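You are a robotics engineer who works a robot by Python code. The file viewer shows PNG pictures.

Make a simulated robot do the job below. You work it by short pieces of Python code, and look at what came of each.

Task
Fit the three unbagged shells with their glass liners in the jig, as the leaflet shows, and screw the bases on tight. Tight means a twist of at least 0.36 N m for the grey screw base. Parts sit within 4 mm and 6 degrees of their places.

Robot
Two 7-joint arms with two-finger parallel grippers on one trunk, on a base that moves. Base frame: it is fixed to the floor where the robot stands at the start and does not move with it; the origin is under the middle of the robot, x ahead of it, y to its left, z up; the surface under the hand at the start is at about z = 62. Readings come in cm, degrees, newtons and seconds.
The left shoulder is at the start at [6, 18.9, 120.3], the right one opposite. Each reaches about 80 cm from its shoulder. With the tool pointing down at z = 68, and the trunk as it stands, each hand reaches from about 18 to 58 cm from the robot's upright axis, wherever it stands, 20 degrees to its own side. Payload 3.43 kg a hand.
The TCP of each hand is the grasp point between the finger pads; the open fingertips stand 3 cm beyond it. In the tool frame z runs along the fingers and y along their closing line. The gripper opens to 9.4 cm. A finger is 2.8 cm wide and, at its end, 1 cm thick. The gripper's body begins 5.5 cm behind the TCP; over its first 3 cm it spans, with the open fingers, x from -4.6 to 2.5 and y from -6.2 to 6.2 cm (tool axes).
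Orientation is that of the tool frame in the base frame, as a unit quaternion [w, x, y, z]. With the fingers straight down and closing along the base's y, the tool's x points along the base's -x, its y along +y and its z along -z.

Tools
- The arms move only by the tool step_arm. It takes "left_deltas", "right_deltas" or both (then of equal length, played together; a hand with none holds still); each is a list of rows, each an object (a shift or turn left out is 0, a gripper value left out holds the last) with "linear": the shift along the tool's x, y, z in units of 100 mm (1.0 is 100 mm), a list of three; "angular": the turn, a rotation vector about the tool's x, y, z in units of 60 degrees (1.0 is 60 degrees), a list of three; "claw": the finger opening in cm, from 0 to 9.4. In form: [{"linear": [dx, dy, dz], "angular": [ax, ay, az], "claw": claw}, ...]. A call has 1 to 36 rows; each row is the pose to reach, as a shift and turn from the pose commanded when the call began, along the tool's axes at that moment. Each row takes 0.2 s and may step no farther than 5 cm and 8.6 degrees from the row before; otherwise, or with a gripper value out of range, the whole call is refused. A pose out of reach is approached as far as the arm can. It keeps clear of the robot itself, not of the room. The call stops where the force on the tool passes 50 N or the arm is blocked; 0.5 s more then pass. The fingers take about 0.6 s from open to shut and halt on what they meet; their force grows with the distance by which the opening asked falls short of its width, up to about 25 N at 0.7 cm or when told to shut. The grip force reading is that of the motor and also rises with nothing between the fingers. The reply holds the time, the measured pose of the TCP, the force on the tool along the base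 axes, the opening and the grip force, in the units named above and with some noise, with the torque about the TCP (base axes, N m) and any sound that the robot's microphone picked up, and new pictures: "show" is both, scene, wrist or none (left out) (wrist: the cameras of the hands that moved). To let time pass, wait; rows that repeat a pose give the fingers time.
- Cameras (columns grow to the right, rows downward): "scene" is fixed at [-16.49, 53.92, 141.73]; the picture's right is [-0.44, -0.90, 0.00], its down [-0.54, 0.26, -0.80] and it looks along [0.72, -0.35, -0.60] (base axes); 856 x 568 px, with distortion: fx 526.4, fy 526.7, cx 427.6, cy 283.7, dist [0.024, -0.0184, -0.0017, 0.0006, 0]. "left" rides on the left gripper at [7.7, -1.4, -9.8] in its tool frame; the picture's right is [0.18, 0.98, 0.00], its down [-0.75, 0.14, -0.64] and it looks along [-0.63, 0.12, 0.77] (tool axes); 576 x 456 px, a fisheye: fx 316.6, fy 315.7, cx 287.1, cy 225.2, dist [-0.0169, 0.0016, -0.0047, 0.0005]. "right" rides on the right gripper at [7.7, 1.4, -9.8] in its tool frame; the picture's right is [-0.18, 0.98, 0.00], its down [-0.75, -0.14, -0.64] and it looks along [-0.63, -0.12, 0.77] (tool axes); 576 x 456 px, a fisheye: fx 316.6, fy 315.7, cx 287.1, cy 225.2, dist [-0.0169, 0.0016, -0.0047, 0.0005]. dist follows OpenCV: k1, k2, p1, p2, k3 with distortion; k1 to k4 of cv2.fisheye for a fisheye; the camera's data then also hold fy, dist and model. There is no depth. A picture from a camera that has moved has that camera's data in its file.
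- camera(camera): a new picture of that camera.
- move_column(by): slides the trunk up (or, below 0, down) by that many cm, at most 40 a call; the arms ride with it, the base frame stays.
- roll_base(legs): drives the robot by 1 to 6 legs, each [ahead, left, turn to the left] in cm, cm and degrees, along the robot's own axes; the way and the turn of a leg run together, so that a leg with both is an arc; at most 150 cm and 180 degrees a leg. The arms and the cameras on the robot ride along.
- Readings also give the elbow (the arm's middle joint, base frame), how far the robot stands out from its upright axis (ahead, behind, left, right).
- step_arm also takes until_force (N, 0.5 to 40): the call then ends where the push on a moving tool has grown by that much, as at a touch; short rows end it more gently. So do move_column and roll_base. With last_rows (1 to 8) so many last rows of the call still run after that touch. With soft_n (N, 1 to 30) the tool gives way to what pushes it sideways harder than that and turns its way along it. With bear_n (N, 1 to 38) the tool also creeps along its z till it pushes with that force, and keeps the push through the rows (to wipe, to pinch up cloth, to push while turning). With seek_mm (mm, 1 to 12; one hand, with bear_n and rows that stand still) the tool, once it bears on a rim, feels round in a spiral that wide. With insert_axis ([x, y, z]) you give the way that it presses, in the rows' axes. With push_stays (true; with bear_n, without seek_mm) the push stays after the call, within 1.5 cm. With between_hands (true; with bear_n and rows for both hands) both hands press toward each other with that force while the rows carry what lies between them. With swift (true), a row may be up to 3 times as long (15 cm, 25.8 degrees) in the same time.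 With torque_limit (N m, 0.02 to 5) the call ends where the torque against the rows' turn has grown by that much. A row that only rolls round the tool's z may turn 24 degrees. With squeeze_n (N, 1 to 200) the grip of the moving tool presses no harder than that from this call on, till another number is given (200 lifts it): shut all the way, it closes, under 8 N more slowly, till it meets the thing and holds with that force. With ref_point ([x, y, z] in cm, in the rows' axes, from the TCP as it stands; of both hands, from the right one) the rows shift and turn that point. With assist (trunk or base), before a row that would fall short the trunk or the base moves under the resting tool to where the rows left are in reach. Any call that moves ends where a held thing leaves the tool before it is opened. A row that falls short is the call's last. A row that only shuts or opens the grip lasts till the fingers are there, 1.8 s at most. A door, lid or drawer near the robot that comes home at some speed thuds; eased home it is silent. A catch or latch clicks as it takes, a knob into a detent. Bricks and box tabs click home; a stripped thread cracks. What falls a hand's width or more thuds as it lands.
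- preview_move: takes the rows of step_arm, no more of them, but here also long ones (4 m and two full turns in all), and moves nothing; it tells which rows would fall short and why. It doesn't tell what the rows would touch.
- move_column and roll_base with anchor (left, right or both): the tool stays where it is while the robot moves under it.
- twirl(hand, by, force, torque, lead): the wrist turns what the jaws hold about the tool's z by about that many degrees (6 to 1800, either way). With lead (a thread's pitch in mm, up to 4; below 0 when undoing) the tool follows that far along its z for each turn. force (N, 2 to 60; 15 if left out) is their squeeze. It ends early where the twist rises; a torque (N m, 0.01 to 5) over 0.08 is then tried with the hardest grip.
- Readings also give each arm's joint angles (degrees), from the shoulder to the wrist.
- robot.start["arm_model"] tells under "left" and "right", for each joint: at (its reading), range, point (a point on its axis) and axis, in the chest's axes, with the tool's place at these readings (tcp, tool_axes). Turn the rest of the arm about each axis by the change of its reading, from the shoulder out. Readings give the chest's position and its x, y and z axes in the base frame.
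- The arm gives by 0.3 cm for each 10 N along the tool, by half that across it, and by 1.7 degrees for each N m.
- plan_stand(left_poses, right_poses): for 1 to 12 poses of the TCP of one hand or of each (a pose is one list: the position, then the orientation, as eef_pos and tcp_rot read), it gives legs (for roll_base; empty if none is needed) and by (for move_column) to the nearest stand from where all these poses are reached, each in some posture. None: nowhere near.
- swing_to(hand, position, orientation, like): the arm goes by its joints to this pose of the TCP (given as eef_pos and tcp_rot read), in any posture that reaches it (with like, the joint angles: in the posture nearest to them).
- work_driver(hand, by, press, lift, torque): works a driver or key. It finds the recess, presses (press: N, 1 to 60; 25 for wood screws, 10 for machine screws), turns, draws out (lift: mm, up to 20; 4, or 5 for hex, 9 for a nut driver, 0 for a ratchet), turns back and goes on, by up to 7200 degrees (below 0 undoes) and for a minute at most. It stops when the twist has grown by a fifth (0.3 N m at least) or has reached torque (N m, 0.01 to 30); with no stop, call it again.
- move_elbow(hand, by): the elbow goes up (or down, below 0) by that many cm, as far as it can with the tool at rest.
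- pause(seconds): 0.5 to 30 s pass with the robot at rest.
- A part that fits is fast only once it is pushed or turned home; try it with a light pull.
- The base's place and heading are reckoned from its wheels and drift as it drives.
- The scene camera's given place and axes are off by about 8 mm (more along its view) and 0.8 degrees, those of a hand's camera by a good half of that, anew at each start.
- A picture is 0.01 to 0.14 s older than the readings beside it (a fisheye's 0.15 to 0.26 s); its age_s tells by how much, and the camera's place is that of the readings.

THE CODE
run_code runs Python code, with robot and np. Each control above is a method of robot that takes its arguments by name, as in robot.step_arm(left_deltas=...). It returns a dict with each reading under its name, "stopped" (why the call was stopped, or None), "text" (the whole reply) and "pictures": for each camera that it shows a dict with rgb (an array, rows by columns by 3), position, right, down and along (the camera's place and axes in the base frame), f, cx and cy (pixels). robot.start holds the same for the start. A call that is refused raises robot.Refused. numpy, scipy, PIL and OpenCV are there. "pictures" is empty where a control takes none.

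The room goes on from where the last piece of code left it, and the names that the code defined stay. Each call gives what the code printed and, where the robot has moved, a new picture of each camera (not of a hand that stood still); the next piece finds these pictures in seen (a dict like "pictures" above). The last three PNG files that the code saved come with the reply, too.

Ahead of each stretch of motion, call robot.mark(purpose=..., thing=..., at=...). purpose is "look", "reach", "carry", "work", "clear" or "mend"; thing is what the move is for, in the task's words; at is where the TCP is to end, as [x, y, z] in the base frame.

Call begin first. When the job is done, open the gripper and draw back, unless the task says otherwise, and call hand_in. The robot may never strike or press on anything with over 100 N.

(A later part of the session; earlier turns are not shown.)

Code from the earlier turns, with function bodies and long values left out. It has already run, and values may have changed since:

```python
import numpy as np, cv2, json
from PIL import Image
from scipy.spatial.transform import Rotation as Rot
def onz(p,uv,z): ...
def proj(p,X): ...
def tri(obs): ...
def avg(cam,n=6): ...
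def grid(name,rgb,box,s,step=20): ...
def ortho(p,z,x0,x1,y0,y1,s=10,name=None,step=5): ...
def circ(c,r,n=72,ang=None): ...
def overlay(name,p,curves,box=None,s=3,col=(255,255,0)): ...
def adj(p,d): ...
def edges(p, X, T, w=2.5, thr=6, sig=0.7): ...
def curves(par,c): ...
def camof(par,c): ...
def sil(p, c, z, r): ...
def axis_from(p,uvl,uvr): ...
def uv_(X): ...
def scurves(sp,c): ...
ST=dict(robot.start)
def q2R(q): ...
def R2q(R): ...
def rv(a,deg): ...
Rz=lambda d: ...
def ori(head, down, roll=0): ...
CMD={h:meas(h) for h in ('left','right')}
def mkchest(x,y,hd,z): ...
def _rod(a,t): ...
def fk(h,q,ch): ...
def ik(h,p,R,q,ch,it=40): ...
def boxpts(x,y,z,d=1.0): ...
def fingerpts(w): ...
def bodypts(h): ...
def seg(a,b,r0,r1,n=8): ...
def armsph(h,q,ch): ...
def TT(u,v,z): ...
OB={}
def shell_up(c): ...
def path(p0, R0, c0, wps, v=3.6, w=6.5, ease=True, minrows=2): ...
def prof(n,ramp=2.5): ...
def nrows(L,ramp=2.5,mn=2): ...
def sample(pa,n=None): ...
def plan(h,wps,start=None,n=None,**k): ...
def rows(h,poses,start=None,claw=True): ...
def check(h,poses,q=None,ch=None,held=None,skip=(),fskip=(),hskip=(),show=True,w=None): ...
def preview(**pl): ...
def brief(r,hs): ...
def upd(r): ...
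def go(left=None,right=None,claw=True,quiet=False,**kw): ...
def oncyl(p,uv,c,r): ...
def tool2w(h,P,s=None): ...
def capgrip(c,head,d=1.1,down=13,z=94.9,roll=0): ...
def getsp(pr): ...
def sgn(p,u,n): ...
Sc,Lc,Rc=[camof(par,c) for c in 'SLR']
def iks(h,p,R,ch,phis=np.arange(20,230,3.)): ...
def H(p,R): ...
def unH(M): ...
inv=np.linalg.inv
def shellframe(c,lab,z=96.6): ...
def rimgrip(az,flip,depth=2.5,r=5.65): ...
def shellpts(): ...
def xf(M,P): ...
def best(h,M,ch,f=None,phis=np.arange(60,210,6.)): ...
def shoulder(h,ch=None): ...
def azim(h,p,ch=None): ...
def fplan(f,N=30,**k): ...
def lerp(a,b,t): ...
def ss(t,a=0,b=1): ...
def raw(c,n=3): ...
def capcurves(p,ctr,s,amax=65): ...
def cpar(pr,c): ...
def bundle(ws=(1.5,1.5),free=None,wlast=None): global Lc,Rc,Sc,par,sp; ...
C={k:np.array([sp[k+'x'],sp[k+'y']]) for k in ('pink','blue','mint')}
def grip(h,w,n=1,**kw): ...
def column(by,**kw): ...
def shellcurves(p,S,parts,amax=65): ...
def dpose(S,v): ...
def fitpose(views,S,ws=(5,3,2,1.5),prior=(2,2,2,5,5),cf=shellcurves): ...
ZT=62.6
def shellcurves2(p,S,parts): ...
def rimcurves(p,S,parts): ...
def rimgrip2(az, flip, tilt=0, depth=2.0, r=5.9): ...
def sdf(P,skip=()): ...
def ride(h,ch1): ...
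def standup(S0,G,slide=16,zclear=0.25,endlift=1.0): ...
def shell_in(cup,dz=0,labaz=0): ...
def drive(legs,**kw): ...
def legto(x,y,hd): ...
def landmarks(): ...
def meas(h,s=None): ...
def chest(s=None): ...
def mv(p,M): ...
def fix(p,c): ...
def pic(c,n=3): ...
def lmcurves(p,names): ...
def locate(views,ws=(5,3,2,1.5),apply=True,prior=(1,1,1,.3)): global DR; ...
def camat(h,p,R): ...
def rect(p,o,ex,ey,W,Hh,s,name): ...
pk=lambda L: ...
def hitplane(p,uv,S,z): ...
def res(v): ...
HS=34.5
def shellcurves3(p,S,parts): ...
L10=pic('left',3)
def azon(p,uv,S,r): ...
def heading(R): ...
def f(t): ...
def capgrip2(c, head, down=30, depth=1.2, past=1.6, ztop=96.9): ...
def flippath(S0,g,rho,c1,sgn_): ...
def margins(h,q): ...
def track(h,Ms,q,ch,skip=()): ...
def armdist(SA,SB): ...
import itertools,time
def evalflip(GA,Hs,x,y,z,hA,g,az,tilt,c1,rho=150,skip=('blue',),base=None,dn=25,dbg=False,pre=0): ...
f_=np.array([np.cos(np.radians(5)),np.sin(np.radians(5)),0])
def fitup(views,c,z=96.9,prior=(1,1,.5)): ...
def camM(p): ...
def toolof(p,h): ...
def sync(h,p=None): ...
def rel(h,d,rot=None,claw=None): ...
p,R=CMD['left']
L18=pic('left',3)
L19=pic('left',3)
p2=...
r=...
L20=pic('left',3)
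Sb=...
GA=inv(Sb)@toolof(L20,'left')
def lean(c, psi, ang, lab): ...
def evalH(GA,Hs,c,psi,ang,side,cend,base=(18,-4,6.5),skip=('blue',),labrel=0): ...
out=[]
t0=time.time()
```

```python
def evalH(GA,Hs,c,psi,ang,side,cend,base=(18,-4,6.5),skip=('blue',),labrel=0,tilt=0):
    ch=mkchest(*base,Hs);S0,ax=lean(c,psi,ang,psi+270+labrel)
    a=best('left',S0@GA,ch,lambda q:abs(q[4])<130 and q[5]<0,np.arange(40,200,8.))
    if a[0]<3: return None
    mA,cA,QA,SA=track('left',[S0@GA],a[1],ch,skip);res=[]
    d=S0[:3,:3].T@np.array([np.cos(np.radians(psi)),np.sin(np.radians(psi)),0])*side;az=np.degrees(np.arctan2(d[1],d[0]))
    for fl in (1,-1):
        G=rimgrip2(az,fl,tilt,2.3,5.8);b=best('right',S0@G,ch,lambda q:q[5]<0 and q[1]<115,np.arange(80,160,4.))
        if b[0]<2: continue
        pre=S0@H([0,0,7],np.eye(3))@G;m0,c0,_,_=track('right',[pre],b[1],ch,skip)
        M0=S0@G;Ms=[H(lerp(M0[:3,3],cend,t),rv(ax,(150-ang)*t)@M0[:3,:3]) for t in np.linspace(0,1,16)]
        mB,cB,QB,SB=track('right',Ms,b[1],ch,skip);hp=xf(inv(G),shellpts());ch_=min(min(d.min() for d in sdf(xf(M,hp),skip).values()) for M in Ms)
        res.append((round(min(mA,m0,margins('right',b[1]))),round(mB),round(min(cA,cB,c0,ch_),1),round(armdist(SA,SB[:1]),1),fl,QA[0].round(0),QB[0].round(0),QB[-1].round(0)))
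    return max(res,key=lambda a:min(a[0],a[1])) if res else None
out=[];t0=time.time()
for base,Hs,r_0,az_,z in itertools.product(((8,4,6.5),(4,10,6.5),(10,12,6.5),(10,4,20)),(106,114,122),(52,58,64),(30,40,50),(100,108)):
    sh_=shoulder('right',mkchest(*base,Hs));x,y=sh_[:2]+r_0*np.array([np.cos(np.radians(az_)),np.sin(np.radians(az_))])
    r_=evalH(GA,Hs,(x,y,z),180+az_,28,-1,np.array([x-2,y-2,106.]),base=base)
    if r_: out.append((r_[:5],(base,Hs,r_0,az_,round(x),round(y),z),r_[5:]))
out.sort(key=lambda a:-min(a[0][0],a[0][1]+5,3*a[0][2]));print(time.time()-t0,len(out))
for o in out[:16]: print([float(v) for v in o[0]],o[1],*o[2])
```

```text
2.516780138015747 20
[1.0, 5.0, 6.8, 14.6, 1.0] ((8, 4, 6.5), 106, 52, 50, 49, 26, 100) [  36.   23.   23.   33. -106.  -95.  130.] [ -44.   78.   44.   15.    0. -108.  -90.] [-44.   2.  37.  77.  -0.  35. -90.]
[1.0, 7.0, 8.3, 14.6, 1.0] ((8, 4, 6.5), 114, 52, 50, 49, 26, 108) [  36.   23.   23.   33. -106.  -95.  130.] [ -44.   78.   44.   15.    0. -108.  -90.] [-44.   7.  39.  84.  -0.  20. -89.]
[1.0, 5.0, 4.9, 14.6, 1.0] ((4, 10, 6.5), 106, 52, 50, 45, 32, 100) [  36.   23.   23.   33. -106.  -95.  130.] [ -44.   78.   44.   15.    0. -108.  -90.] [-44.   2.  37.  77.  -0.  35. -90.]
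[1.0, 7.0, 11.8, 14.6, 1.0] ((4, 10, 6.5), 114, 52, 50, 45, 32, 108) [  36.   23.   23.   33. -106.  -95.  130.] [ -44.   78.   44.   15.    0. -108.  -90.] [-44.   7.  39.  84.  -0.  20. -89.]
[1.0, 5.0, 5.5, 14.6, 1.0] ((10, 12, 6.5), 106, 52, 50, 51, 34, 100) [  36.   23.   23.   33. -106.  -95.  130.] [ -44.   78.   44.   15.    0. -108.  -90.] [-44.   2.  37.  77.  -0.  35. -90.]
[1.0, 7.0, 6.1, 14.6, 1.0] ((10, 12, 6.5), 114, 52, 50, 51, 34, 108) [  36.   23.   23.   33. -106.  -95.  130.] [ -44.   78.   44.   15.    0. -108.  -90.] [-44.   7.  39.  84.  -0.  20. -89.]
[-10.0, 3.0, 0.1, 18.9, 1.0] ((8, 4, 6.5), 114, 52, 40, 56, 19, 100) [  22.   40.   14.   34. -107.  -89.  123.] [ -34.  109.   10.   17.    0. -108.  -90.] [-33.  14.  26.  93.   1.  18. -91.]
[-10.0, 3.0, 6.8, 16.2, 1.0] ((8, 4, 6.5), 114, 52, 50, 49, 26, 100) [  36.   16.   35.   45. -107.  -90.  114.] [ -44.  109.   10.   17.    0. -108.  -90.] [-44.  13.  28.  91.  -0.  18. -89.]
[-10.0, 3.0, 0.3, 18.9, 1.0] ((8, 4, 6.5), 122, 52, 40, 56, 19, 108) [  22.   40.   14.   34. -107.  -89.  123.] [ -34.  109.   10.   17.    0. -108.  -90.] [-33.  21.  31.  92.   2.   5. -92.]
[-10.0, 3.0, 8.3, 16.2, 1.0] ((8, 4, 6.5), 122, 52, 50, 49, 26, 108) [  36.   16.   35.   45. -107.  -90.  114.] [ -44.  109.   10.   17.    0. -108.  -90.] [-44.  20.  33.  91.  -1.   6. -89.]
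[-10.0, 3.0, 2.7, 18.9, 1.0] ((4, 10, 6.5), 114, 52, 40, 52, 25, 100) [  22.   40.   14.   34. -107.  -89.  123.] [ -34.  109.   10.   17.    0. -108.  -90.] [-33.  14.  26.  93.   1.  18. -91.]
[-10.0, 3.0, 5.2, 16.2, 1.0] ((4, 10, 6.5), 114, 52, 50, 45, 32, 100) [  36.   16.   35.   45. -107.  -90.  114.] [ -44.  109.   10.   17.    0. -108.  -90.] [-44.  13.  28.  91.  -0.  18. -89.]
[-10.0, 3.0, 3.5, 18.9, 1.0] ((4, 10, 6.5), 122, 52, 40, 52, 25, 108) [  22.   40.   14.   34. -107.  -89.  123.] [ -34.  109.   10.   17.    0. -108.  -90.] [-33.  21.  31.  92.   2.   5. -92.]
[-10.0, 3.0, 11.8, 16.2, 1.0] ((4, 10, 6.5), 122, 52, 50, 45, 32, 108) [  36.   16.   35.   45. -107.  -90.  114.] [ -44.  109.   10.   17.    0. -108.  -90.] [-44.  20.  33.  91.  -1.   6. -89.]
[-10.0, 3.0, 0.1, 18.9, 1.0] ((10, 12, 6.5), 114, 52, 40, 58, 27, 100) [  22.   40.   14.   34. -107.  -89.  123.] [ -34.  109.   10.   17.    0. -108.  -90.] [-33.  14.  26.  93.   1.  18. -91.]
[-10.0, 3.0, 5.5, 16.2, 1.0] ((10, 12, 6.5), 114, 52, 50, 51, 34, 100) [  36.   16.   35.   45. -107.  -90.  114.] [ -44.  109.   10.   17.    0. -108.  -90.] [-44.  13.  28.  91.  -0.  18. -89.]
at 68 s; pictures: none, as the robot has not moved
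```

```python
out=[];t0=time.time()
for base,Hs,r_0,az_,z,dpsi in itertools.product(((18,-4,6.5),(10,4,6.5)),(110,118,126),(50,56,62),(42,52,62),(98,106,114),(0,20)):
    sh_=shoulder('right',mkchest(*base,Hs));x,y=sh_[:2]+r_0*np.array([np.cos(np.radians(az_)),np.sin(np.radians(az_))])
    r_=evalH(GA,Hs,(x,y,z),180+az_+dpsi,37,-1,np.array([x-2,y-2,106.]),base=base)
    if r_: out.append((r_[:5],(base,Hs,r_0,az_,dpsi,round(x),round(y),z),r_[5:]))
out.sort(key=lambda a:-min(a[0][0],a[0][1]+10,3*a[0][2]));print(time.time()-t0,len(out))
for o in [o for o in out if o[1][0][0]==18][:10]+[o for o in out if o[1][0][0]!=18][:8]: print([float(v) for v in o[0]],o[1],*o[2])
```

```text
9.964107990264893 138
[9.0, 7.0, 7.7, 9.9, 1.0] ((18, -4, 6.5), 110, 56, 62, 20, 52, 27, 114) [  65.   20.   15.   37. -104.  -97.  147.] [-53.  56.  49.  27. -13. -97. -73.] [ -52.   32.   -2.   94. -157.  -31.   49.]
[8.0, 7.0, 5.0, 14.7, 1.0] ((18, -4, 6.5), 110, 56, 52, 20, 60, 22, 114) [  48.   45.    1.   10. -105.  -94.  164.] [-43.  56.  49.  27. -13. -97. -73.] [ -41.   31.   -2.   94. -157.  -31.   48.]
[7.0, -3.0, 8.2, 9.6, 1.0] ((18, -4, 6.5), 110, 50, 62, 0, 49, 22, 114) [  55.   29.   16.   19.  -99. -107.  153.] [-55.  36.  78.  21.   0. -99. -90.] [-57.  28. -15. 118.  -2.  19. -87.]
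[7.0, 7.0, 5.1, 9.1, 1.0] ((18, -4, 6.5), 110, 56, 62, 0, 52, 27, 106) [  55.   41.   15.   16. -101. -106.  145.] [-56.  74.  40.  22.   0. -99. -90.] [-57.  32.  -5.  97.  -1.  26. -88.]
[7.0, 2.0, 10.0, 9.1, 1.0] ((18, -4, 6.5), 118, 56, 62, 0, 52, 27, 114) [  55.   41.   15.   16. -101. -106.  145.] [-56.  74.  40.  22.   0. -99. -90.] [-57.  42. -10. 105.  -2.  13. -87.]
[6.0, 11.0, 3.3, 11.3, 1.0] ((18, -4, 6.5), 110, 56, 62, 0, 52, 27, 98) [  55.   33.   17.   46. -107. -100.  121.] [-56. 101.  15.  20.   0. -99. -90.] [-57.  26.   8.  90.  -1.  27. -88.]
[6.0, 7.0, 3.3, 10.2, 1.0] ((18, -4, 6.5), 110, 56, 62, 20, 52, 27, 106) [  65.    7.   36.   46. -105.  -93.  131.] [ -53.   75.   37.   24.  -13. -101.  -74.] [ -52.   33.   -5.   95. -157.  -31.   49.]
[6.0, 7.0, 5.8, 14.6, 1.0] ((18, -4, 6.5), 118, 56, 52, 20, 60, 22, 114) [  48.   24.   12.   51. -105.  -86.  133.] [ -43.   75.   37.   24.  -13. -101.  -74.] [ -41.   41.   -5.  100. -143.  -20.   33.]
[6.0, 11.0, 4.8, 11.3, 1.0] ((18, -4, 6.5), 118, 56, 62, 0, 52, 27, 106) [  55.   33.   17.   46. -107. -100.  121.] [-56. 101.  15.  20.   0. -99. -90.] [-57.  31.  12.  92.  -2.  14. -87.]
[6.0, 7.0, 8.6, 10.2, 1.0] ((18, -4, 6.5), 118, 56, 62, 20, 52, 27, 114) [  65.    7.   36.   46. -105.  -93.  131.] [ -53.   75.   37.   24.  -13. -101.  -74.] [ -52.   41.   -5.  100. -143.  -20.   34.]
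[9.0, 7.0, 6.4, 9.9, 1.0] ((10, 4, 6.5), 110, 56, 62, 20, 44, 35, 114) [  65.   20.   15.   37. -104.  -97.  147.] [-53.  56.  49.  27. -13. -97. -73.] [ -52.   32.   -2.   94. -157.  -31.   49.]
[8.0, 7.0, 11.0, 14.7, 1.0] ((10, 4, 6.5), 110, 56, 52, 20, 52, 30, 114) [  48.   45.    1.   10. -105.  -94.  164.] [-43.  56.  49.  27. -13. -97. -73.] [ -41.   31.   -2.   94. -157.  -31.   48.]
[7.0, -3.0, 11.1, 9.6, 1.0] ((10, 4, 6.5), 110, 50, 62, 0, 41, 30, 114) [  55.   29.   16.   19.  -99. -107.  153.] [-55.  36.  78.  21.   0. -99. -90.] [-57.  28. -15. 118.  -2.  19. -87.]
[7.0, 7.0, 7.4, 9.1, 1.0] ((10, 4, 6.5), 110, 56, 62, 0, 44, 35, 106) [  55.   41.   15.   16. -101. -106.  145.] [-56.  74.  40.  22.   0. -99. -90.] [-57.  32.  -5.  97.  -1.  26. -88.]
[7.0, 2.0, 7.4, 9.1, 1.0] ((10, 4, 6.5), 118, 56, 62, 0, 44, 35, 114) [  55.   41.   15.   16. -101. -106.  145.] [-56.  74.  40.  22.   0. -99. -90.] [-57.  42. -10. 105.  -2.  13. -87.]
[6.0, 8.0, 2.9, 18.4, 1.0] ((10, 4, 6.5), 110, 56, 42, 20, 60, 23, 106) [  33.   45.    8.   18. -108.  -85.  150.] [ -33.   75.   37.   24.  -14. -101.  -74.] [ -31.   33.   -4.   95. -156.  -31.   47.]
[6.0, 11.0, 4.9, 14.8, 1.0] ((10, 4, 6.5), 110, 56, 52, 0, 52, 30, 98) [  40.   55.    8.   17. -104.  -99.  138.] [-46. 101.  15.  20.   0. -99. -90.] [-46.  19.  21.  82.  -0.  28. -89.]
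[6.0, 7.0, 9.4, 14.6, 1.0] ((10, 4, 6.5), 110, 56, 52, 20, 52, 30, 106) [  48.   24.   12.   51. -105.  -86.  133.] [ -43.   75.   37.   24.  -13. -101.  -74.] [ -41.   33.   -5.   95. -156.  -31.   48.]
at 68 s; pictures: none, as the robot has not moved
```

```python
out=[];t0=time.time()
for Hs,r_0,az_,z,dpsi in itertools.product((112,116,120),(48,52,56),(54,60,66),(94,100,106),(0,12,24)):
    base=(18,-4,6.5);sh_=shoulder('right',mkchest(*base,Hs));x,y=sh_[:2]+r_0*np.array([np.cos(np.radians(az_)),np.sin(np.radians(az_))])
    r_=evalH(GA,Hs,(x,y,z),180+az_+dpsi,43,-1,np.array([x-1,y-1,108.]),base=base)
    if r_: out.append((r_[:5],(Hs,r_0,az_,dpsi,round(x),round(y),z),r_[5:]))
out.sort(key=lambda a:-min(a[0][0],a[0][1]+10,3*a[0][2]));print(time.time()-t0,len(out))
for o in out[:16]: print([float(v) for v in o[0]],o[1],*o[2])
print('left table corner',tri([(Sc,(164.5,304.5)),(L10,(318,92))]))
```

```text
14.549657344818115 175
[9.0, 17.0, 3.0, 11.3, 1.0] (112, 56, 60, 0, 54, 26, 100) [  52.   47.   19.   22. -104. -103.  135.] [-54.  89.  32.  19.   0. -97. -90.] [-54.  19.  27.  72.  -0.  32. -89.]
[9.0, 17.0, 5.5, 9.1, 1.0] (112, 56, 66, 0, 49, 29, 100) [  62.   37.   21.   38. -106. -104.  126.] [-60.  89.  32.  19.   0. -97. -90.] [-60.  22.  20.  78.  -0.  30. -89.]
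[9.0, 18.0, 5.4, 10.8, 1.0] (116, 56, 60, 0, 54, 26, 106) [  52.   53.    0.   35. -104. -103.  135.] [-54.  82.  38.  20.   0. -97. -90.] [-54.  19.  35.  70.  -0.  27. -89.]
[9.0, 18.0, 7.6, 8.4, 1.0] (116, 56, 66, 0, 49, 29, 106) [  62.   46.   -3.   53. -106. -104.  126.] [-60.  82.  38.  20.   0. -97. -90.] [-60.  20.  31.  73.  -1.  26. -89.]
[9.0, 15.0, 5.3, 11.9, 1.0] (120, 56, 60, 0, 54, 26, 106) [  52.   48.   10.   38. -105. -101.  127.] [-54.  97.  23.  20.   0. -97. -90.] [-54.  26.  27.  78.  -0.  19. -89.]
[9.0, -1.0, 4.0, 12.6, 1.0] (120, 56, 60, 12, 54, 26, 106) [  58.   27.   30.   47. -105.  -93.  121.] [-51.  98.  21.  21. -10. -98. -81.] [ -51.   46.  -13.  102. -155.  -17.   54.]
[9.0, 15.0, 7.5, 9.8, 1.0] (120, 56, 66, 0, 49, 29, 106) [  62.   34.   33.   29. -106. -104.  126.] [-60.  97.  23.  20.   0. -97. -90.] [-60.  30.  20.  83.  -1.  17. -89.]
[9.0, -1.0, 6.2, 10.5, 1.0] (120, 56, 66, 12, 49, 29, 106) [  68.   19.   41.   44. -106.  -97.  120.] [-58.  98.  21.  21. -10. -98. -81.] [ -57.   46.  -13.  102. -155.  -17.   54.]
[8.0, -2.0, 4.1, 11.6, 1.0] (116, 56, 60, 12, 54, 26, 106) [  58.   27.   30.   40. -104.  -95.  128.] [-51.  83.  36.  21. -10. -98. -81.] [ -51.   42.  -14.  100. -161.  -23.   60.]
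[8.0, -2.0, 6.3, 9.2, 1.0] (116, 56, 66, 12, 49, 29, 106) [  68.   30.    9.   65. -106.  -97.  120.] [-57.  83.  36.  21. -10. -98. -81.] [ -57.   42.  -14.  100. -162.  -23.   61.]
[7.0, 7.0, 2.7, 10.5, 1.0] (112, 56, 66, 24, 49, 29, 100) [  75.   14.   25.   73. -105.  -90.  113.] [ -56.   93.   23.   24.  -19. -100.  -72.] [ -55.   36.   -5.   90. -155.  -35.   44.]
[7.0, 18.0, 7.7, 7.3, 1.0] (112, 56, 66, 0, 49, 29, 106) [  62.   42.   18.   20. -101. -108.  142.] [-60.  71.  45.  24.   0. -97. -90.] [-60.  28.   8.  85.  -0.  29. -89.]
[7.0, 10.0, 2.9, 12.3, 1.0] (116, 56, 60, 24, 54, 26, 106) [  65.   11.   36.   57. -104.  -88.  122.] [ -50.   86.   30.   24.  -19. -100.  -72.] [ -49.   38.   -2.   92. -150.  -29.   38.]
[7.0, 10.0, 5.1, 9.9, 1.0] (116, 56, 66, 24, 49, 29, 106) [  75.    6.   42.   56. -105.  -92.  121.] [ -56.   86.   30.   24.  -19. -100.  -72.] [ -55.   38.   -2.   92. -150.  -29.   38.]
[7.0, 5.0, 2.8, 13.4, 1.0] (120, 56, 60, 24, 54, 26, 106) [  65.   13.   34.   65. -103.  -86.  114.] [ -50.  101.   13.   26.  -19. -100.  -72.] [ -49.   44.   -7.   96. -143.  -24.   30.]
[7.0, 5.0, 5.0, 11.2, 1.0] (120, 56, 66, 24, 49, 29, 106) [  75.    8.   41.   63. -105.  -90.  113.] [ -56.  101.   13.   26.  -19. -100.  -72.] [ -55.   44.   -7.   96. -143.  -24.   30.]
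left table corner (array([84.12083904, 64.5920274 , 72.02172066]), [array([0.9, 0.4]), array([0.4, 0.8])])
at 68 s; pictures: none, as the robot has not moved
```

```python
robot.mark(purpose='carry',thing='blue shell',at=[66.,46.,131.])
p,R=CMD['left']
R=rv(f_,2.2)@R
r=go(left=[(p+[0,0,.25],R,0)]*2)
column(-18,anchor='left')
L21=pic('left',3);S9=pic('scene',3)
Sb=fitpose([(L21,'top sh cap'),(S9,'top sh cap body')],shellframe(C['blue']+[.4,.2],185,96.8),ws=(5,3,2),prior=(1,1,.3,1,1),cf=shellcurves3)
GA=inv(Sb)@toolof(L21,'left');print(Sb.round(3),inv(GA).round(3))
```

```text
t 68.6 stopped: None
  left [69.64, 5.35, 97.59] F [-0.3, 0.4, -0.9] T [-0.13, -0.03, 0.01] w 9.34 g 24.3 q [-28.5, 55.6, 69.3, 48.7, 27.6, -64.6, -2.0]
  | left joints allow a turn about the tool's z of: [170.0, -180.0]
t 72.5 stopped: None
  left [69.74, 5.4, 97.52] F [-0.6, -0.1, -3.1] T [-0.01, 0.08, 0.0] w 9.34 g 23.3 q [-28.4, 11.9, 75.6, 75.3, 30.8, -54.9, -8.3]
  right [59.88, -34.82, 103.21] F [-0.6, 0.9, 0.9] T [-0.02, -0.02, -0.01] w 9.39 g 0.0 q [27.3, 16.5, 18.1, 107.5, 0.0, 37.9, -27.3]
[18.4, -4.16, 116.7]
fit [-0.15  0.04  0.05 -0.57 -1.  ] cost/pt 0.78 n 102
[[-9.9600e-01 -8.7000e-02  1.7000e-02  7.1057e+01]
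 [-8.7000e-02  9.9600e-01  1.2000e-02  6.0450e+00]
 [-1.8000e-02  1.0000e-02 -1.0000e+00  9.6745e+01]
 [ 0.0000e+00  0.0000e+00  0.0000e+00  1.0000e+00]] [[ 0.36  -0.023  0.933  0.255]
 [ 0.     1.     0.025  0.228]
 [-0.933 -0.009  0.36   1.866]
 [ 0.     0.     0.     1.   ]]
at 73 s; pictures: scene, right, left
```

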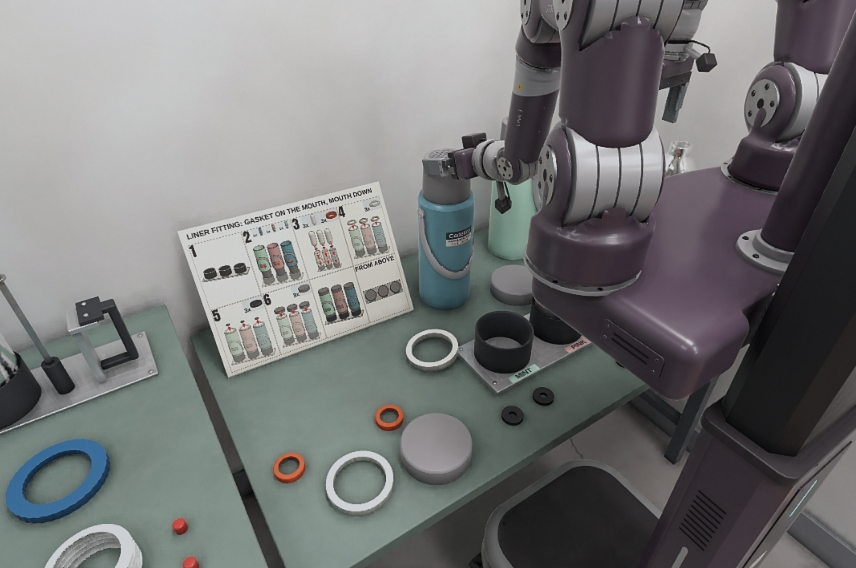

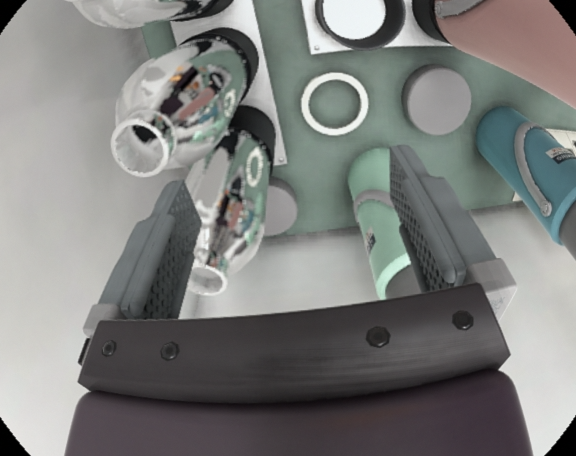

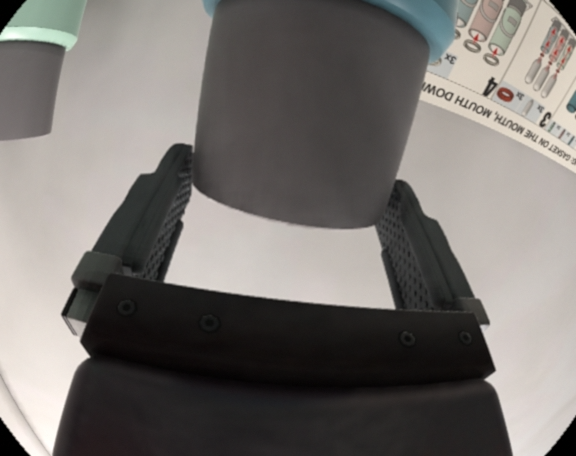

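```python
R6=pic('right',3)
S_=H(*meas('left'))@inv(GA);S_=dpose(S_,[0,0,0,0,-3])
Sb=fitpose([(L21,'top sh cap'),(S9,'sh body outF'),(R6,'sh body')],S_,ws=(6,4,3,2),prior=(1,1,.4,3,4),cf=shellcurves3)
print(Sb.round(3),(inv(toolof(L21,'left'))@Sb).round(3),xf(Sb,[[0,0,HS]]))
overlay('a.png',S9,[shellcurves3(S9,Sb,'top sh cap body endN')[0]],(390,130,520,330),5)
overlay('b.png',L21,[shellcurves3(L21,Sb,'top sh cap')[0]],(110,0,470,300),3.5)
overlay('c.png',R6,[shellcurves3(R6,Sb,'sh body endN')[0]],(450,80,576,280),5)
```

```text
fit [-1.13 -0.09 -0.29  0.51  3.9 ] cost/pt 0.80 n 151
[[-9.9600e-01 -8.7000e-02  5.0000e-03  7.2167e+01]
 [-8.7000e-02  9.9600e-01  2.0000e-03  5.9590e+00]
 [-5.0000e-03  1.0000e-03 -1.0000e+00  9.7012e+01]
 [ 0.0000e+00  0.0000e+00  0.0000e+00  1.0000e+00]] [[ 0.348 -0.015  0.937 -0.371]
 [-0.     1.     0.016  0.042]
 [-0.938 -0.006  0.348  2.807]
 [ 0.     0.     0.     1.   ]] [[72.32254938  6.01890354 62.51237658]]
at 73 s; pictures: a.png, b.png, c.png
```

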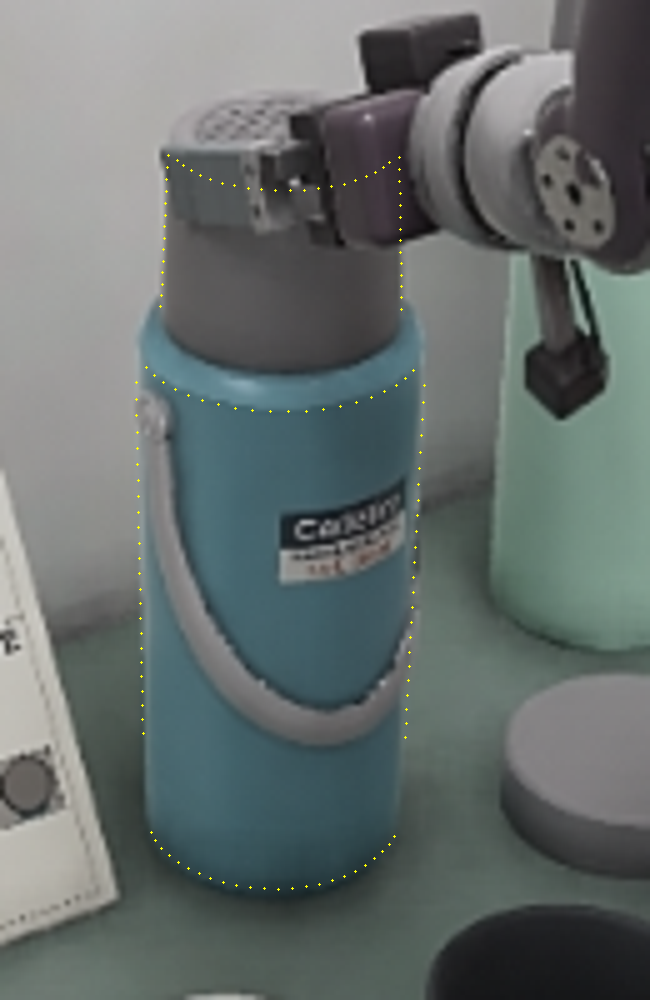

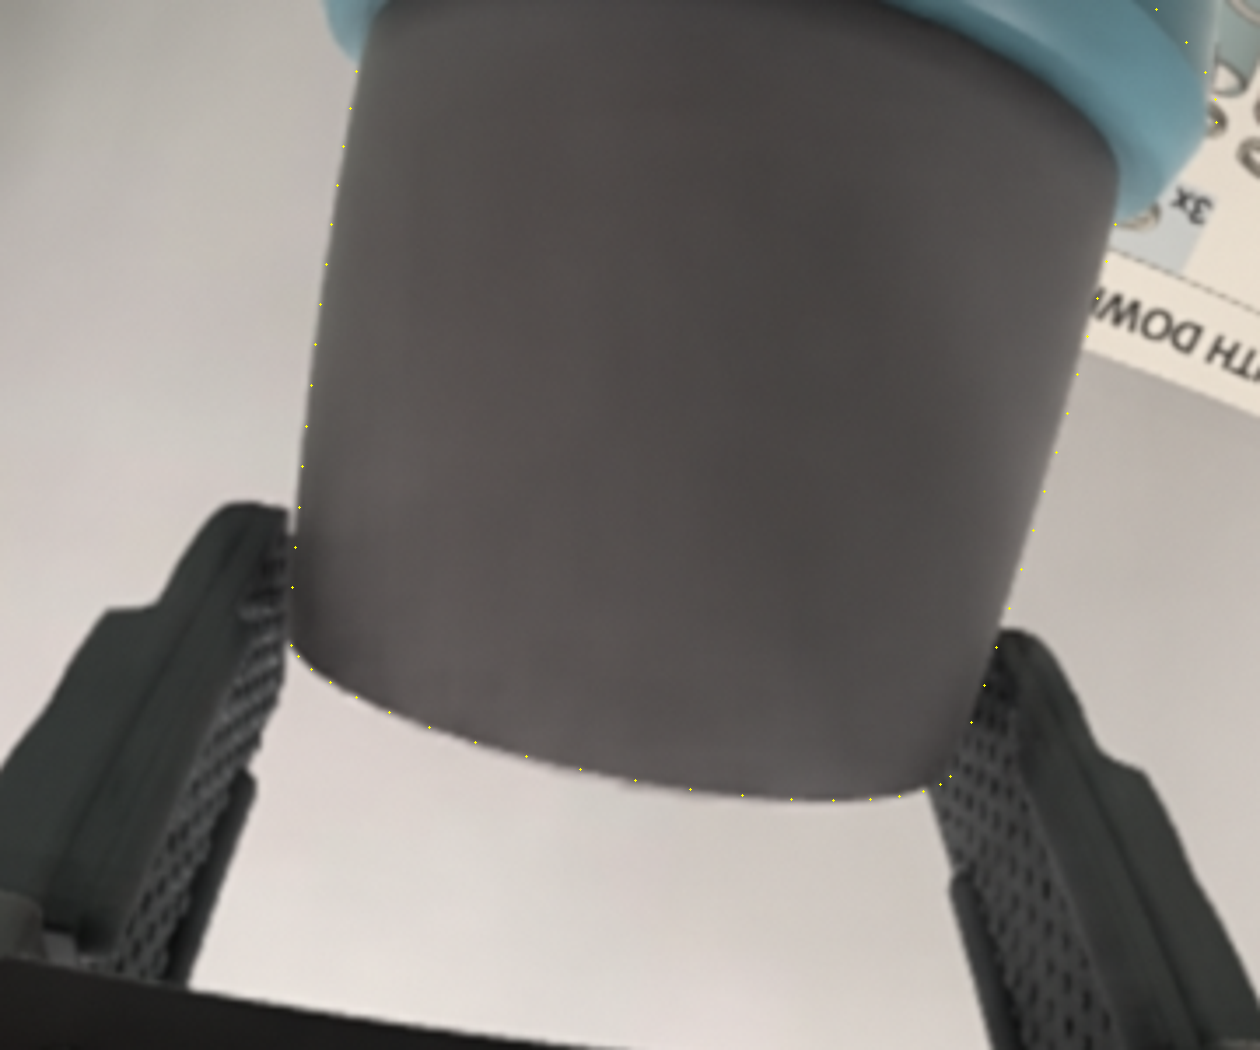

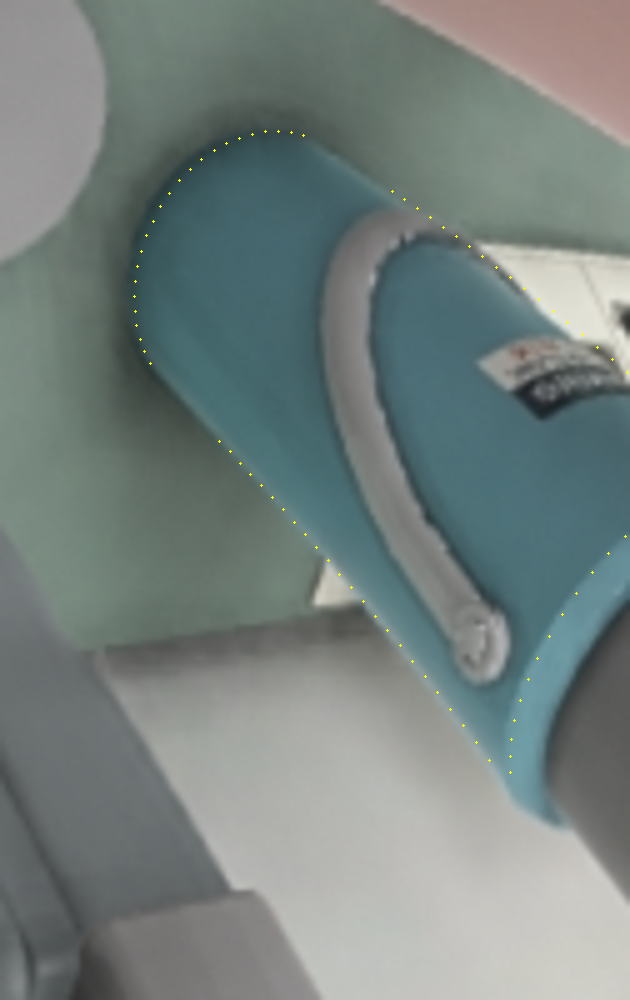

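```python
GA=inv(Sb)@toolof(L21,'left');sync('left',L21)
FS=TT(63.3,-1.8,0)[:2];print(FS)
d=np.r_[FS-Sb[:2,3],0];p,R=CMD['left'];held=xf(inv(GA),shellpts())
A=plan('left',[(p+d*.1+[0,0,1.3],R,0),(p+d*.9+[0,0,1.3],R,0),(p+d+[0,0,.4],R,0)],v=1.5);check('left',A,held=held,skip=('blue',),w=9.3)
robot.mark(purpose='carry',thing='blue shell',at=[float(x) for x in p+d])
r=go(left=A)
r=go(left=plan('left',[(p+d-[0,0,.9],R,0)],v=.3),until_force=3)
```

```text
[63.09686425  5.37733409]
left n 9 ikerr 0.00 qend [-38.  -1.  83.  91.  38. -64.  -4.] qmin [-38.  -2.  75.  76.  31. -64.  -9.] qmax [-28.  11.  83.  91.  38. -54.  -4.] 
    [(('held', 'table'), (0.3, 8)), (('body', 'pinkJ'), (1.9, 8)), (('held', 'leaflet'), (2.7, 0)), (('held', 'cupM'), (2.9, 8)), (('held', 'baseM'), (3.3, 6))]
t 74.6 stopped: None
  left [60.8, 4.83, 97.88] F [-0.3, -0.4, -3.2] T [0.0, 0.06, 0.0] w 9.32 g 23.4 q [-38.2, -0.4, 82.4, 91.0, 37.9, -64.6, -3.6]
  | left joints allow a turn about the tool's z of: [170.0, -180.0]
t 76.1 stopped: stopped in row 5 (left hand): the force on the tool changed by as much as was asked; the commanded pose now lies on the row's line, as far along as the tool got
  left [60.57, 4.85, 97.57] F [0.1, 0.1, -1.1] T [-0.06, -0.03, 0.0] w 9.32 g 23.2 q [-38.2, 0.2, 82.9, 90.6, 37.7, -65.1, -3.1]
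  | left joints allow a turn about the tool's z of: [180.0, -180.0]
  | stopped in row 5 (left hand): the force on the tool changed by as much as was asked; the commanded pose now lies on the row's line, as far along as the tool got
at 76 s; pictures: scene, left
```

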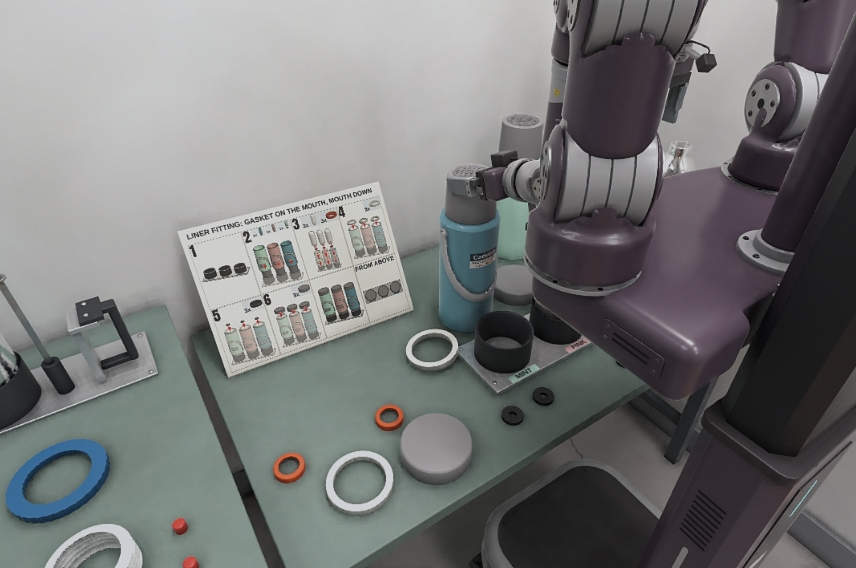

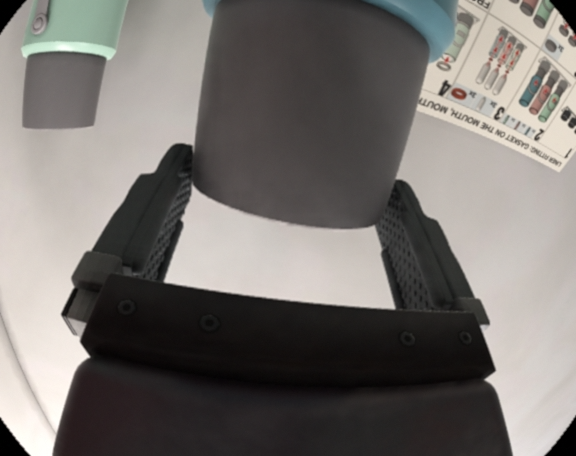

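```python
def upright(c): return [(*c,6.15,ZT,88.5),(*c,6.9,72,87.5),(*c,4.9,88,97)]
OB['blue']=upright(FS)
def cradle(c,z,hd,w=7.5,R_=6.1,gap=0,roll=0):
    # hand with heading hd whose fingertips cradle a vertical cylinder at c
    R=ori(hd,0,roll);return np.r_[c,z]-R[:,2]*(np.sqrt(R_**2-(w/2)**2)+3+gap),R
def flip2(ML,MR,c,zg,zend,hd,zmid,sgn_,cend=None):
    ax=np.array([np.cos(np.radians(hd)),np.sin(np.radians(hd)),0]);cend=c if cend is None else cend
    def T(t):
        z=zg+(zmid-zg)*ss(t,0,.42)+(zend-zmid)*ss(t,.6,1);return H(np.r_[lerp(c,cend,ss(t)),z],rv(ax,sgn_*180*ss(t,.06,.94)))@H(-np.r_[c,zg],np.eye(3))
    return T
def fplan2(f,N=60,v=3.6,w=6.5,n=None):
    # f(t) -> list of (p,R,claw), one per hand, sampled on one clock
    ts=np.linspace(0,1,N*4+1);W=[f(t) for t in ts];ds=np.zeros(len(ts)-1)
    for k in range(len(W[0])):
        P=np.array([a[k][0] for a in W]);RR=Rot.from_matrix([a[k][1] for a in W])
        ds=np.maximum(ds,np.maximum(np.linalg.norm(np.diff(P,axis=0),axis=1)/v,np.degrees((RR[1:]*RR[:-1].inv()).magnitude())/w))
    s=np.r_[0,np.cumsum(ds+1e-9)];n=n or nrows(s[-1]);out=[f(t) for t in np.interp(prof(n)[0]*s[-1],s,ts)]
    return [[a[k] for a in out] for k in range(len(W[0]))]
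pL,RL=cradle(FS,85.2,-83.5);pR,RR_=cradle(FS,85.2,96.5);preL,preR=pL-RL[:,2]*3.5,pR-RR_[:,2]*3.5
p,R=meas('left');hd0=heading(R)
def fL(t):
    hd=lerp(hd0,-83.5,ss(t,.15,.9));dn=lerp(20,0,ss(t,.1,.8));Rn=ori(hd,dn);rad=lerp(np.linalg.norm(p[:2]-FS),np.linalg.norm(preL[:2]-FS),ss(t,0,.5))
    a=np.radians(hd+180);return np.r_[FS+rad*np.array([np.cos(a),np.sin(a)]),lerp(p[2],85.2,ss(t,.35,1))],Rn,float(lerp(9.4,7.5,t>.6))
AL=fplan(fL);qL=check('left',AL,fskip=('blue',));check('left',AL[4:],q=None)
p1,R1_=meas('right');W0=p1-R1_[:,2]*20.5;W1=preR-RR_[:,2]*20.5
def fR(t):
    W=lerp(W0,W1,ss(t,0,.7));W[2]=lerp(W0[2],W1[2],.3*ss(t,0,.5)+.7*ss(t,.55,1));az=azim('right',W)
    Rn=ori(lerp(az,96.5,ss(t,.3,.72)),90-60*ss(t,0,.36)-30*ss(t,.3,.7),(azim('right',W0)-heading(R1_@rv([0,1,0],0)) if False else azim('right',W0)-6.4)*(1-ss(t,0,.4)))
    return W+Rn[:,2]*20.5,Rn,float(lerp(9.4,7.5,t>.6))
print(np.degrees(Rot.from_matrix(fR(0)[1]@R1_.T).magnitude()))
AR=fplan(fR,N=60);qR=check('right',AR)
S0_=shellframe(FS,185,96.9)
for sg in (1,-1):
    T=flip2(None,None,FS,85.2,76.5,96.5,101,sg)
    FL,FR=fplan2(lambda t:[(*unH(T(t)@H(pL,RL)),7.5),(*unH(T(t)@H(pR,RR_)),7.5)])
    print('sense',sg);check('left',FL,q=qL,skip=('blue',),held=xf(inv(H(pL,RL))@S0_,shellpts()));check('right',FR,q=qR,skip=('blue',))
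```

```text
left n 17 ikerr 0.01 qend [  23.   83.   43.   22. -110. -102.   29.] qmin [ -42.   -8.   43.   22. -110. -102.   -8.] qmax [ 28.  83.  95. 102.  39. -66.  29.] 
    [(('body', 'pinkJ'), (1.5, 0)), (('fing', 'pinkJ'), (2.1, 1)), (('arm', 'pinkJ'), (4.5, 0)), (('body', 'blue'), (4.9, 0)), (('arm', 'blue'), (8.0, 0))]
left n 13 ikerr 0.01 qend [  23.   83.   43.   22. -110. -102.   29.] qmin [ -15.   -5.   43.   22. -110. -102.   -8.] qmax [ 28.  83.  95. 102.  -8. -84.  29.] 
    [(('fing', 'blue'), (2.2, 10)), (('fing', 'pinkJ'), (5.5, 0)), (('body', 'pinkJ'), (7.7, 0)), (('body', 'leaflet'), (9.2, 12)), (('body', 'blue'), (9.9, 9))]
0.28992893722423485
right n 35 ikerr 0.02 qend [  12.   84.   24.   55. -102.  -94.   16.] qmin [  12.   17.   18.   55. -102.  -94.  -26.] qmax [ 27.  84.  30. 107.   1.  36.  28.] 
    [(('body', 'pinkJ'), (1.9, 32)), (('fing', 'blue'), (2.2, 32)), (('fing', 'pinkJ'), (2.2, 34)), (('body', 'mint'), (3.4, 32)), (('fing', 'lin3'), (4.5, 5))]
sense 1
left n 32 ikerr 7.51 qend [  19.  103.   -1.   78. -103.  -88.  172.] qmin [  19.   43.   -1.   25. -108.  -99.   27.] qmax [  19.  103.   57.   86. -103.  -88.  172.] 
    [(('held', 'cupM'), (0.2, 2)), (('held', 'pinkJ'), (0.6, 8)), (('held', 'table'), (0.9, 0)), (('held', 'baseM'), (3.4, 0)), (('body', 'leaflet'), (5.0, 31))]
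right n 32 ikerr 6.37 qend [  8. 104.  -2.  79. -92. -88. 172.] qmin [  8.  55.  -2.  58. -97. -92.  15.] qmax [  8. 104.  28.  90. -92. -88. 172.] 
    [(('arm', 'pinkJ'), (-0.9, 31)), (('body', 'pinkJ'), (-0.6, 8)), (('fing', 'pinkJ'), (2.0, 27)), (('body', 'cupP'), (3.1, 31)), (('body', 'mint'), (4.2, 26))]
sense -1
left n 32 ikerr 0.02 qend [  19.  119.   16.    5. -105. -102. -142.] qmin [  19.   36.   16.    2. -107. -103. -143.] qmax [  19.  119.   85.   33. -104.  -99.   27.] 
    [(('held', 'table'), (0.9, 0)), (('held', 'leaflet'), (2.6, 7)), (('held', 'cupM'), (2.7, 0)), (('held', 'baseM'), (3.4, 1)), (('held', 'pinkJ'), (3.4, 17))]
right n 32 ikerr 0.02 qend [   8.  107.   26.   19.  -97.  -94. -152.] qmin [   8.   44.   26.   19.  -97.  -94. -155.] qmax [  8. 107.  50.  75. -97. -92.  15.] 
    [(('body', 'pinkJ'), (0.3, 26)), (('arm', 'pinkJ'), (0.5, 31)), (('fing', 'pinkJ'), (2.0, 27)), (('body', 'cupP'), (3.1, 31)), (('body', 'mint'), (3.2, 15))]
at 76 s; pictures: none, as the robot has not moved
```

```python
def bodypts(h):
    s=-1 if h=='left' else 1
    return np.vstack([boxpts((-2.6,2.6),(-6.3,6.3),(-11.5,-5.5),1.3),boxpts((-4.6,-2.5),(-3,3),(-11,-5.5),1.5),boxpts((6.2,10.3),(s*1.4-2,s*1.4+2),(-13,-9),2)])
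FE=TT(63.6,-4.5,0)[:2]
T=flip2(None,None,FS,85.2,81,96.5,101,-1,FE)
FL,FR=fplan2(lambda t:[(*unH(T(t)@H(pL,RL)),7.5),(*unH(T(t)@H(pR,RR_)),7.5)])
q1=check('left',FL,q=qL,skip=('blue',),held=xf(inv(H(pL,RL))@S0_,shellpts()));q2=check('right',FR,q=qR,skip=('blue',))
ch=chest();ch=(ch[0]-[0,0,6.8],ch[1]);dn=lambda a:[(a[0]-[0,0,6.8],a[1],a[2])]
check('left',dn(FL[-1]),q=q1,ch=ch,skip=('blue',));check('right',dn(FR[-1]),q=q2,ch=ch,skip=('blue',))
AR=fplan(fR,N=60,w=7.5,v=4.2);n=len(AR);print(n)
AL=fplan(fL,w=5);AL=[(p,R,9.4)]*3+AL;print(len(AL));check('left',AL[6:]);check('right',AR)
AL2=AL+[AL[-1]]*(n-len(AL));sync('left');sync('right');preview(left=AL2,right=AR)
def sweep(h,poses):
    q=np.array(ST[h+'_joint angles'],float);out=[]
    for p_,R_,c in poses:
        q,_=ik(h,p_,R_,q,chest());M=H(p_,R_);out.append(np.vstack([armsph(h,q,chest()),np.c_[xf(M,[[0,0,-9],[0,4,-8],[0,-4,-8],[8.3,0,-11],[0,c/2+.5,0],[0,-c/2-.5,0],[0,c/2+.5,2],[0,-c/2-.5,2]]),[4.5,3.5,3.5,3,1.7,1.7,1.5,1.5]]]))
    return out
print('between arms',armdist(sweep('left',AL2),sweep('right',AR)))
```

```text
left n 32 ikerr 0.02 qend [  15.   95.   46.    2. -102.  -99. -145.] qmin [  15.   36.   46.    2. -107. -101. -145.] qmax [  19.   95.   86.   33. -102.  -99.   27.] 
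    [(('held', 'table'), (0.9, 0)), (('held', 'pinkJ'), (2.0, 17)), (('held', 'cupM'), (2.8, 0)), (('held', 'baseM'), (3.2, 1)), (('held', 'leaflet'), (3.3, 7))]
right n 32 ikerr 0.02 qend [  11.   91.   36.   27. -100.  -95. -155.] qmin [   8.   45.   26.   27. -100.  -95. -156.] qmax [ 11.  91.  49.  74. -97. -92.  15.] 
    [(('body', 'pinkJ'), (1.4, 0)), (('body', 'mint'), (2.2, 15)), (('fing', 'pinkJ'), (2.2, 0)), (('arm', 'pinkJ'), (4.2, 31)), (('arm', 'mint'), (4.7, 31))]
left n 1 ikerr 0.00 qend [  15.   95.   46.    2. -102.  -99. -145.] qmin [  15.   95.   46.    2. -102.  -99. -145.] qmax [  15.   95.   46.    2. -102.  -99. -145.] 
    [(('body', 'leaflet'), (4.6, 0)), (('fing', 'cupM'), (5.0, 0)), (('fing', 'leaflet'), (5.6, 0)), (('body', 'cupM'), (7.0, 0)), (('body', 'table'), (7.0, 0))]
right n 1 ikerr 0.00 qend [  11.   91.   36.   27. -100.  -95. -155.] qmin [  11.   91.   36.   27. -100.  -95. -155.] qmax [  11.   91.   36.   27. -100.  -95. -155.] 
    [(('body', 'pinkJ'), (2.0, 0)), (('arm', 'pinkJ'), (2.1, 0)), (('fing', 'pinkJ'), (2.5, 0)), (('body', 'cupP'), (3.6, 0)), (('body', 'mint'), (3.7, 0))]
31
24
left n 18 ikerr 0.02 qend [  23.   83.   43.   22. -110. -102.   29.] qmin [ -34.   -8.   43.   22. -110. -102.   -7.] qmax [ 28.  83.  95. 102.  20. -80.  29.] 
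    [(('fing', 'blue'), (2.2, 14)), (('fing', 'pinkJ'), (3.9, 0)), (('body', 'pinkJ'), (4.6, 0)), (('arm', 'pinkJ'), (9.2, 0)), (('body', 'leaflet'), (9.3, 17))]
right n 31 ikerr 0.02 qend [  12.   84.   24.   55. -102.  -94.   17.] qmin [  12.   17.   18.   55. -102.  -94.  -26.] qmax [ 27.  84.  30. 107.   2.  35.  28.] 
    [(('body', 'pinkJ'), (2.0, 30)), (('fing', 'blue'), (2.2, 29)), (('fing', 'pinkJ'), (2.2, 30)), (('body', 'mint'), (3.7, 28)), (('fing', 'lin2'), (4.6, 1))]
left hand would fall short: row 6, 7, 8, 9, 10, 11, 12, 13 (row 6: the arm would meet the robot's body; short by 0.7 cm and 2.0 degrees; another posture of the arm reaches the last pose; with assist the robot looks for a place from which the rows are in reach)
between arms 15.622369770487925
at 76 s; pictures: scene
```

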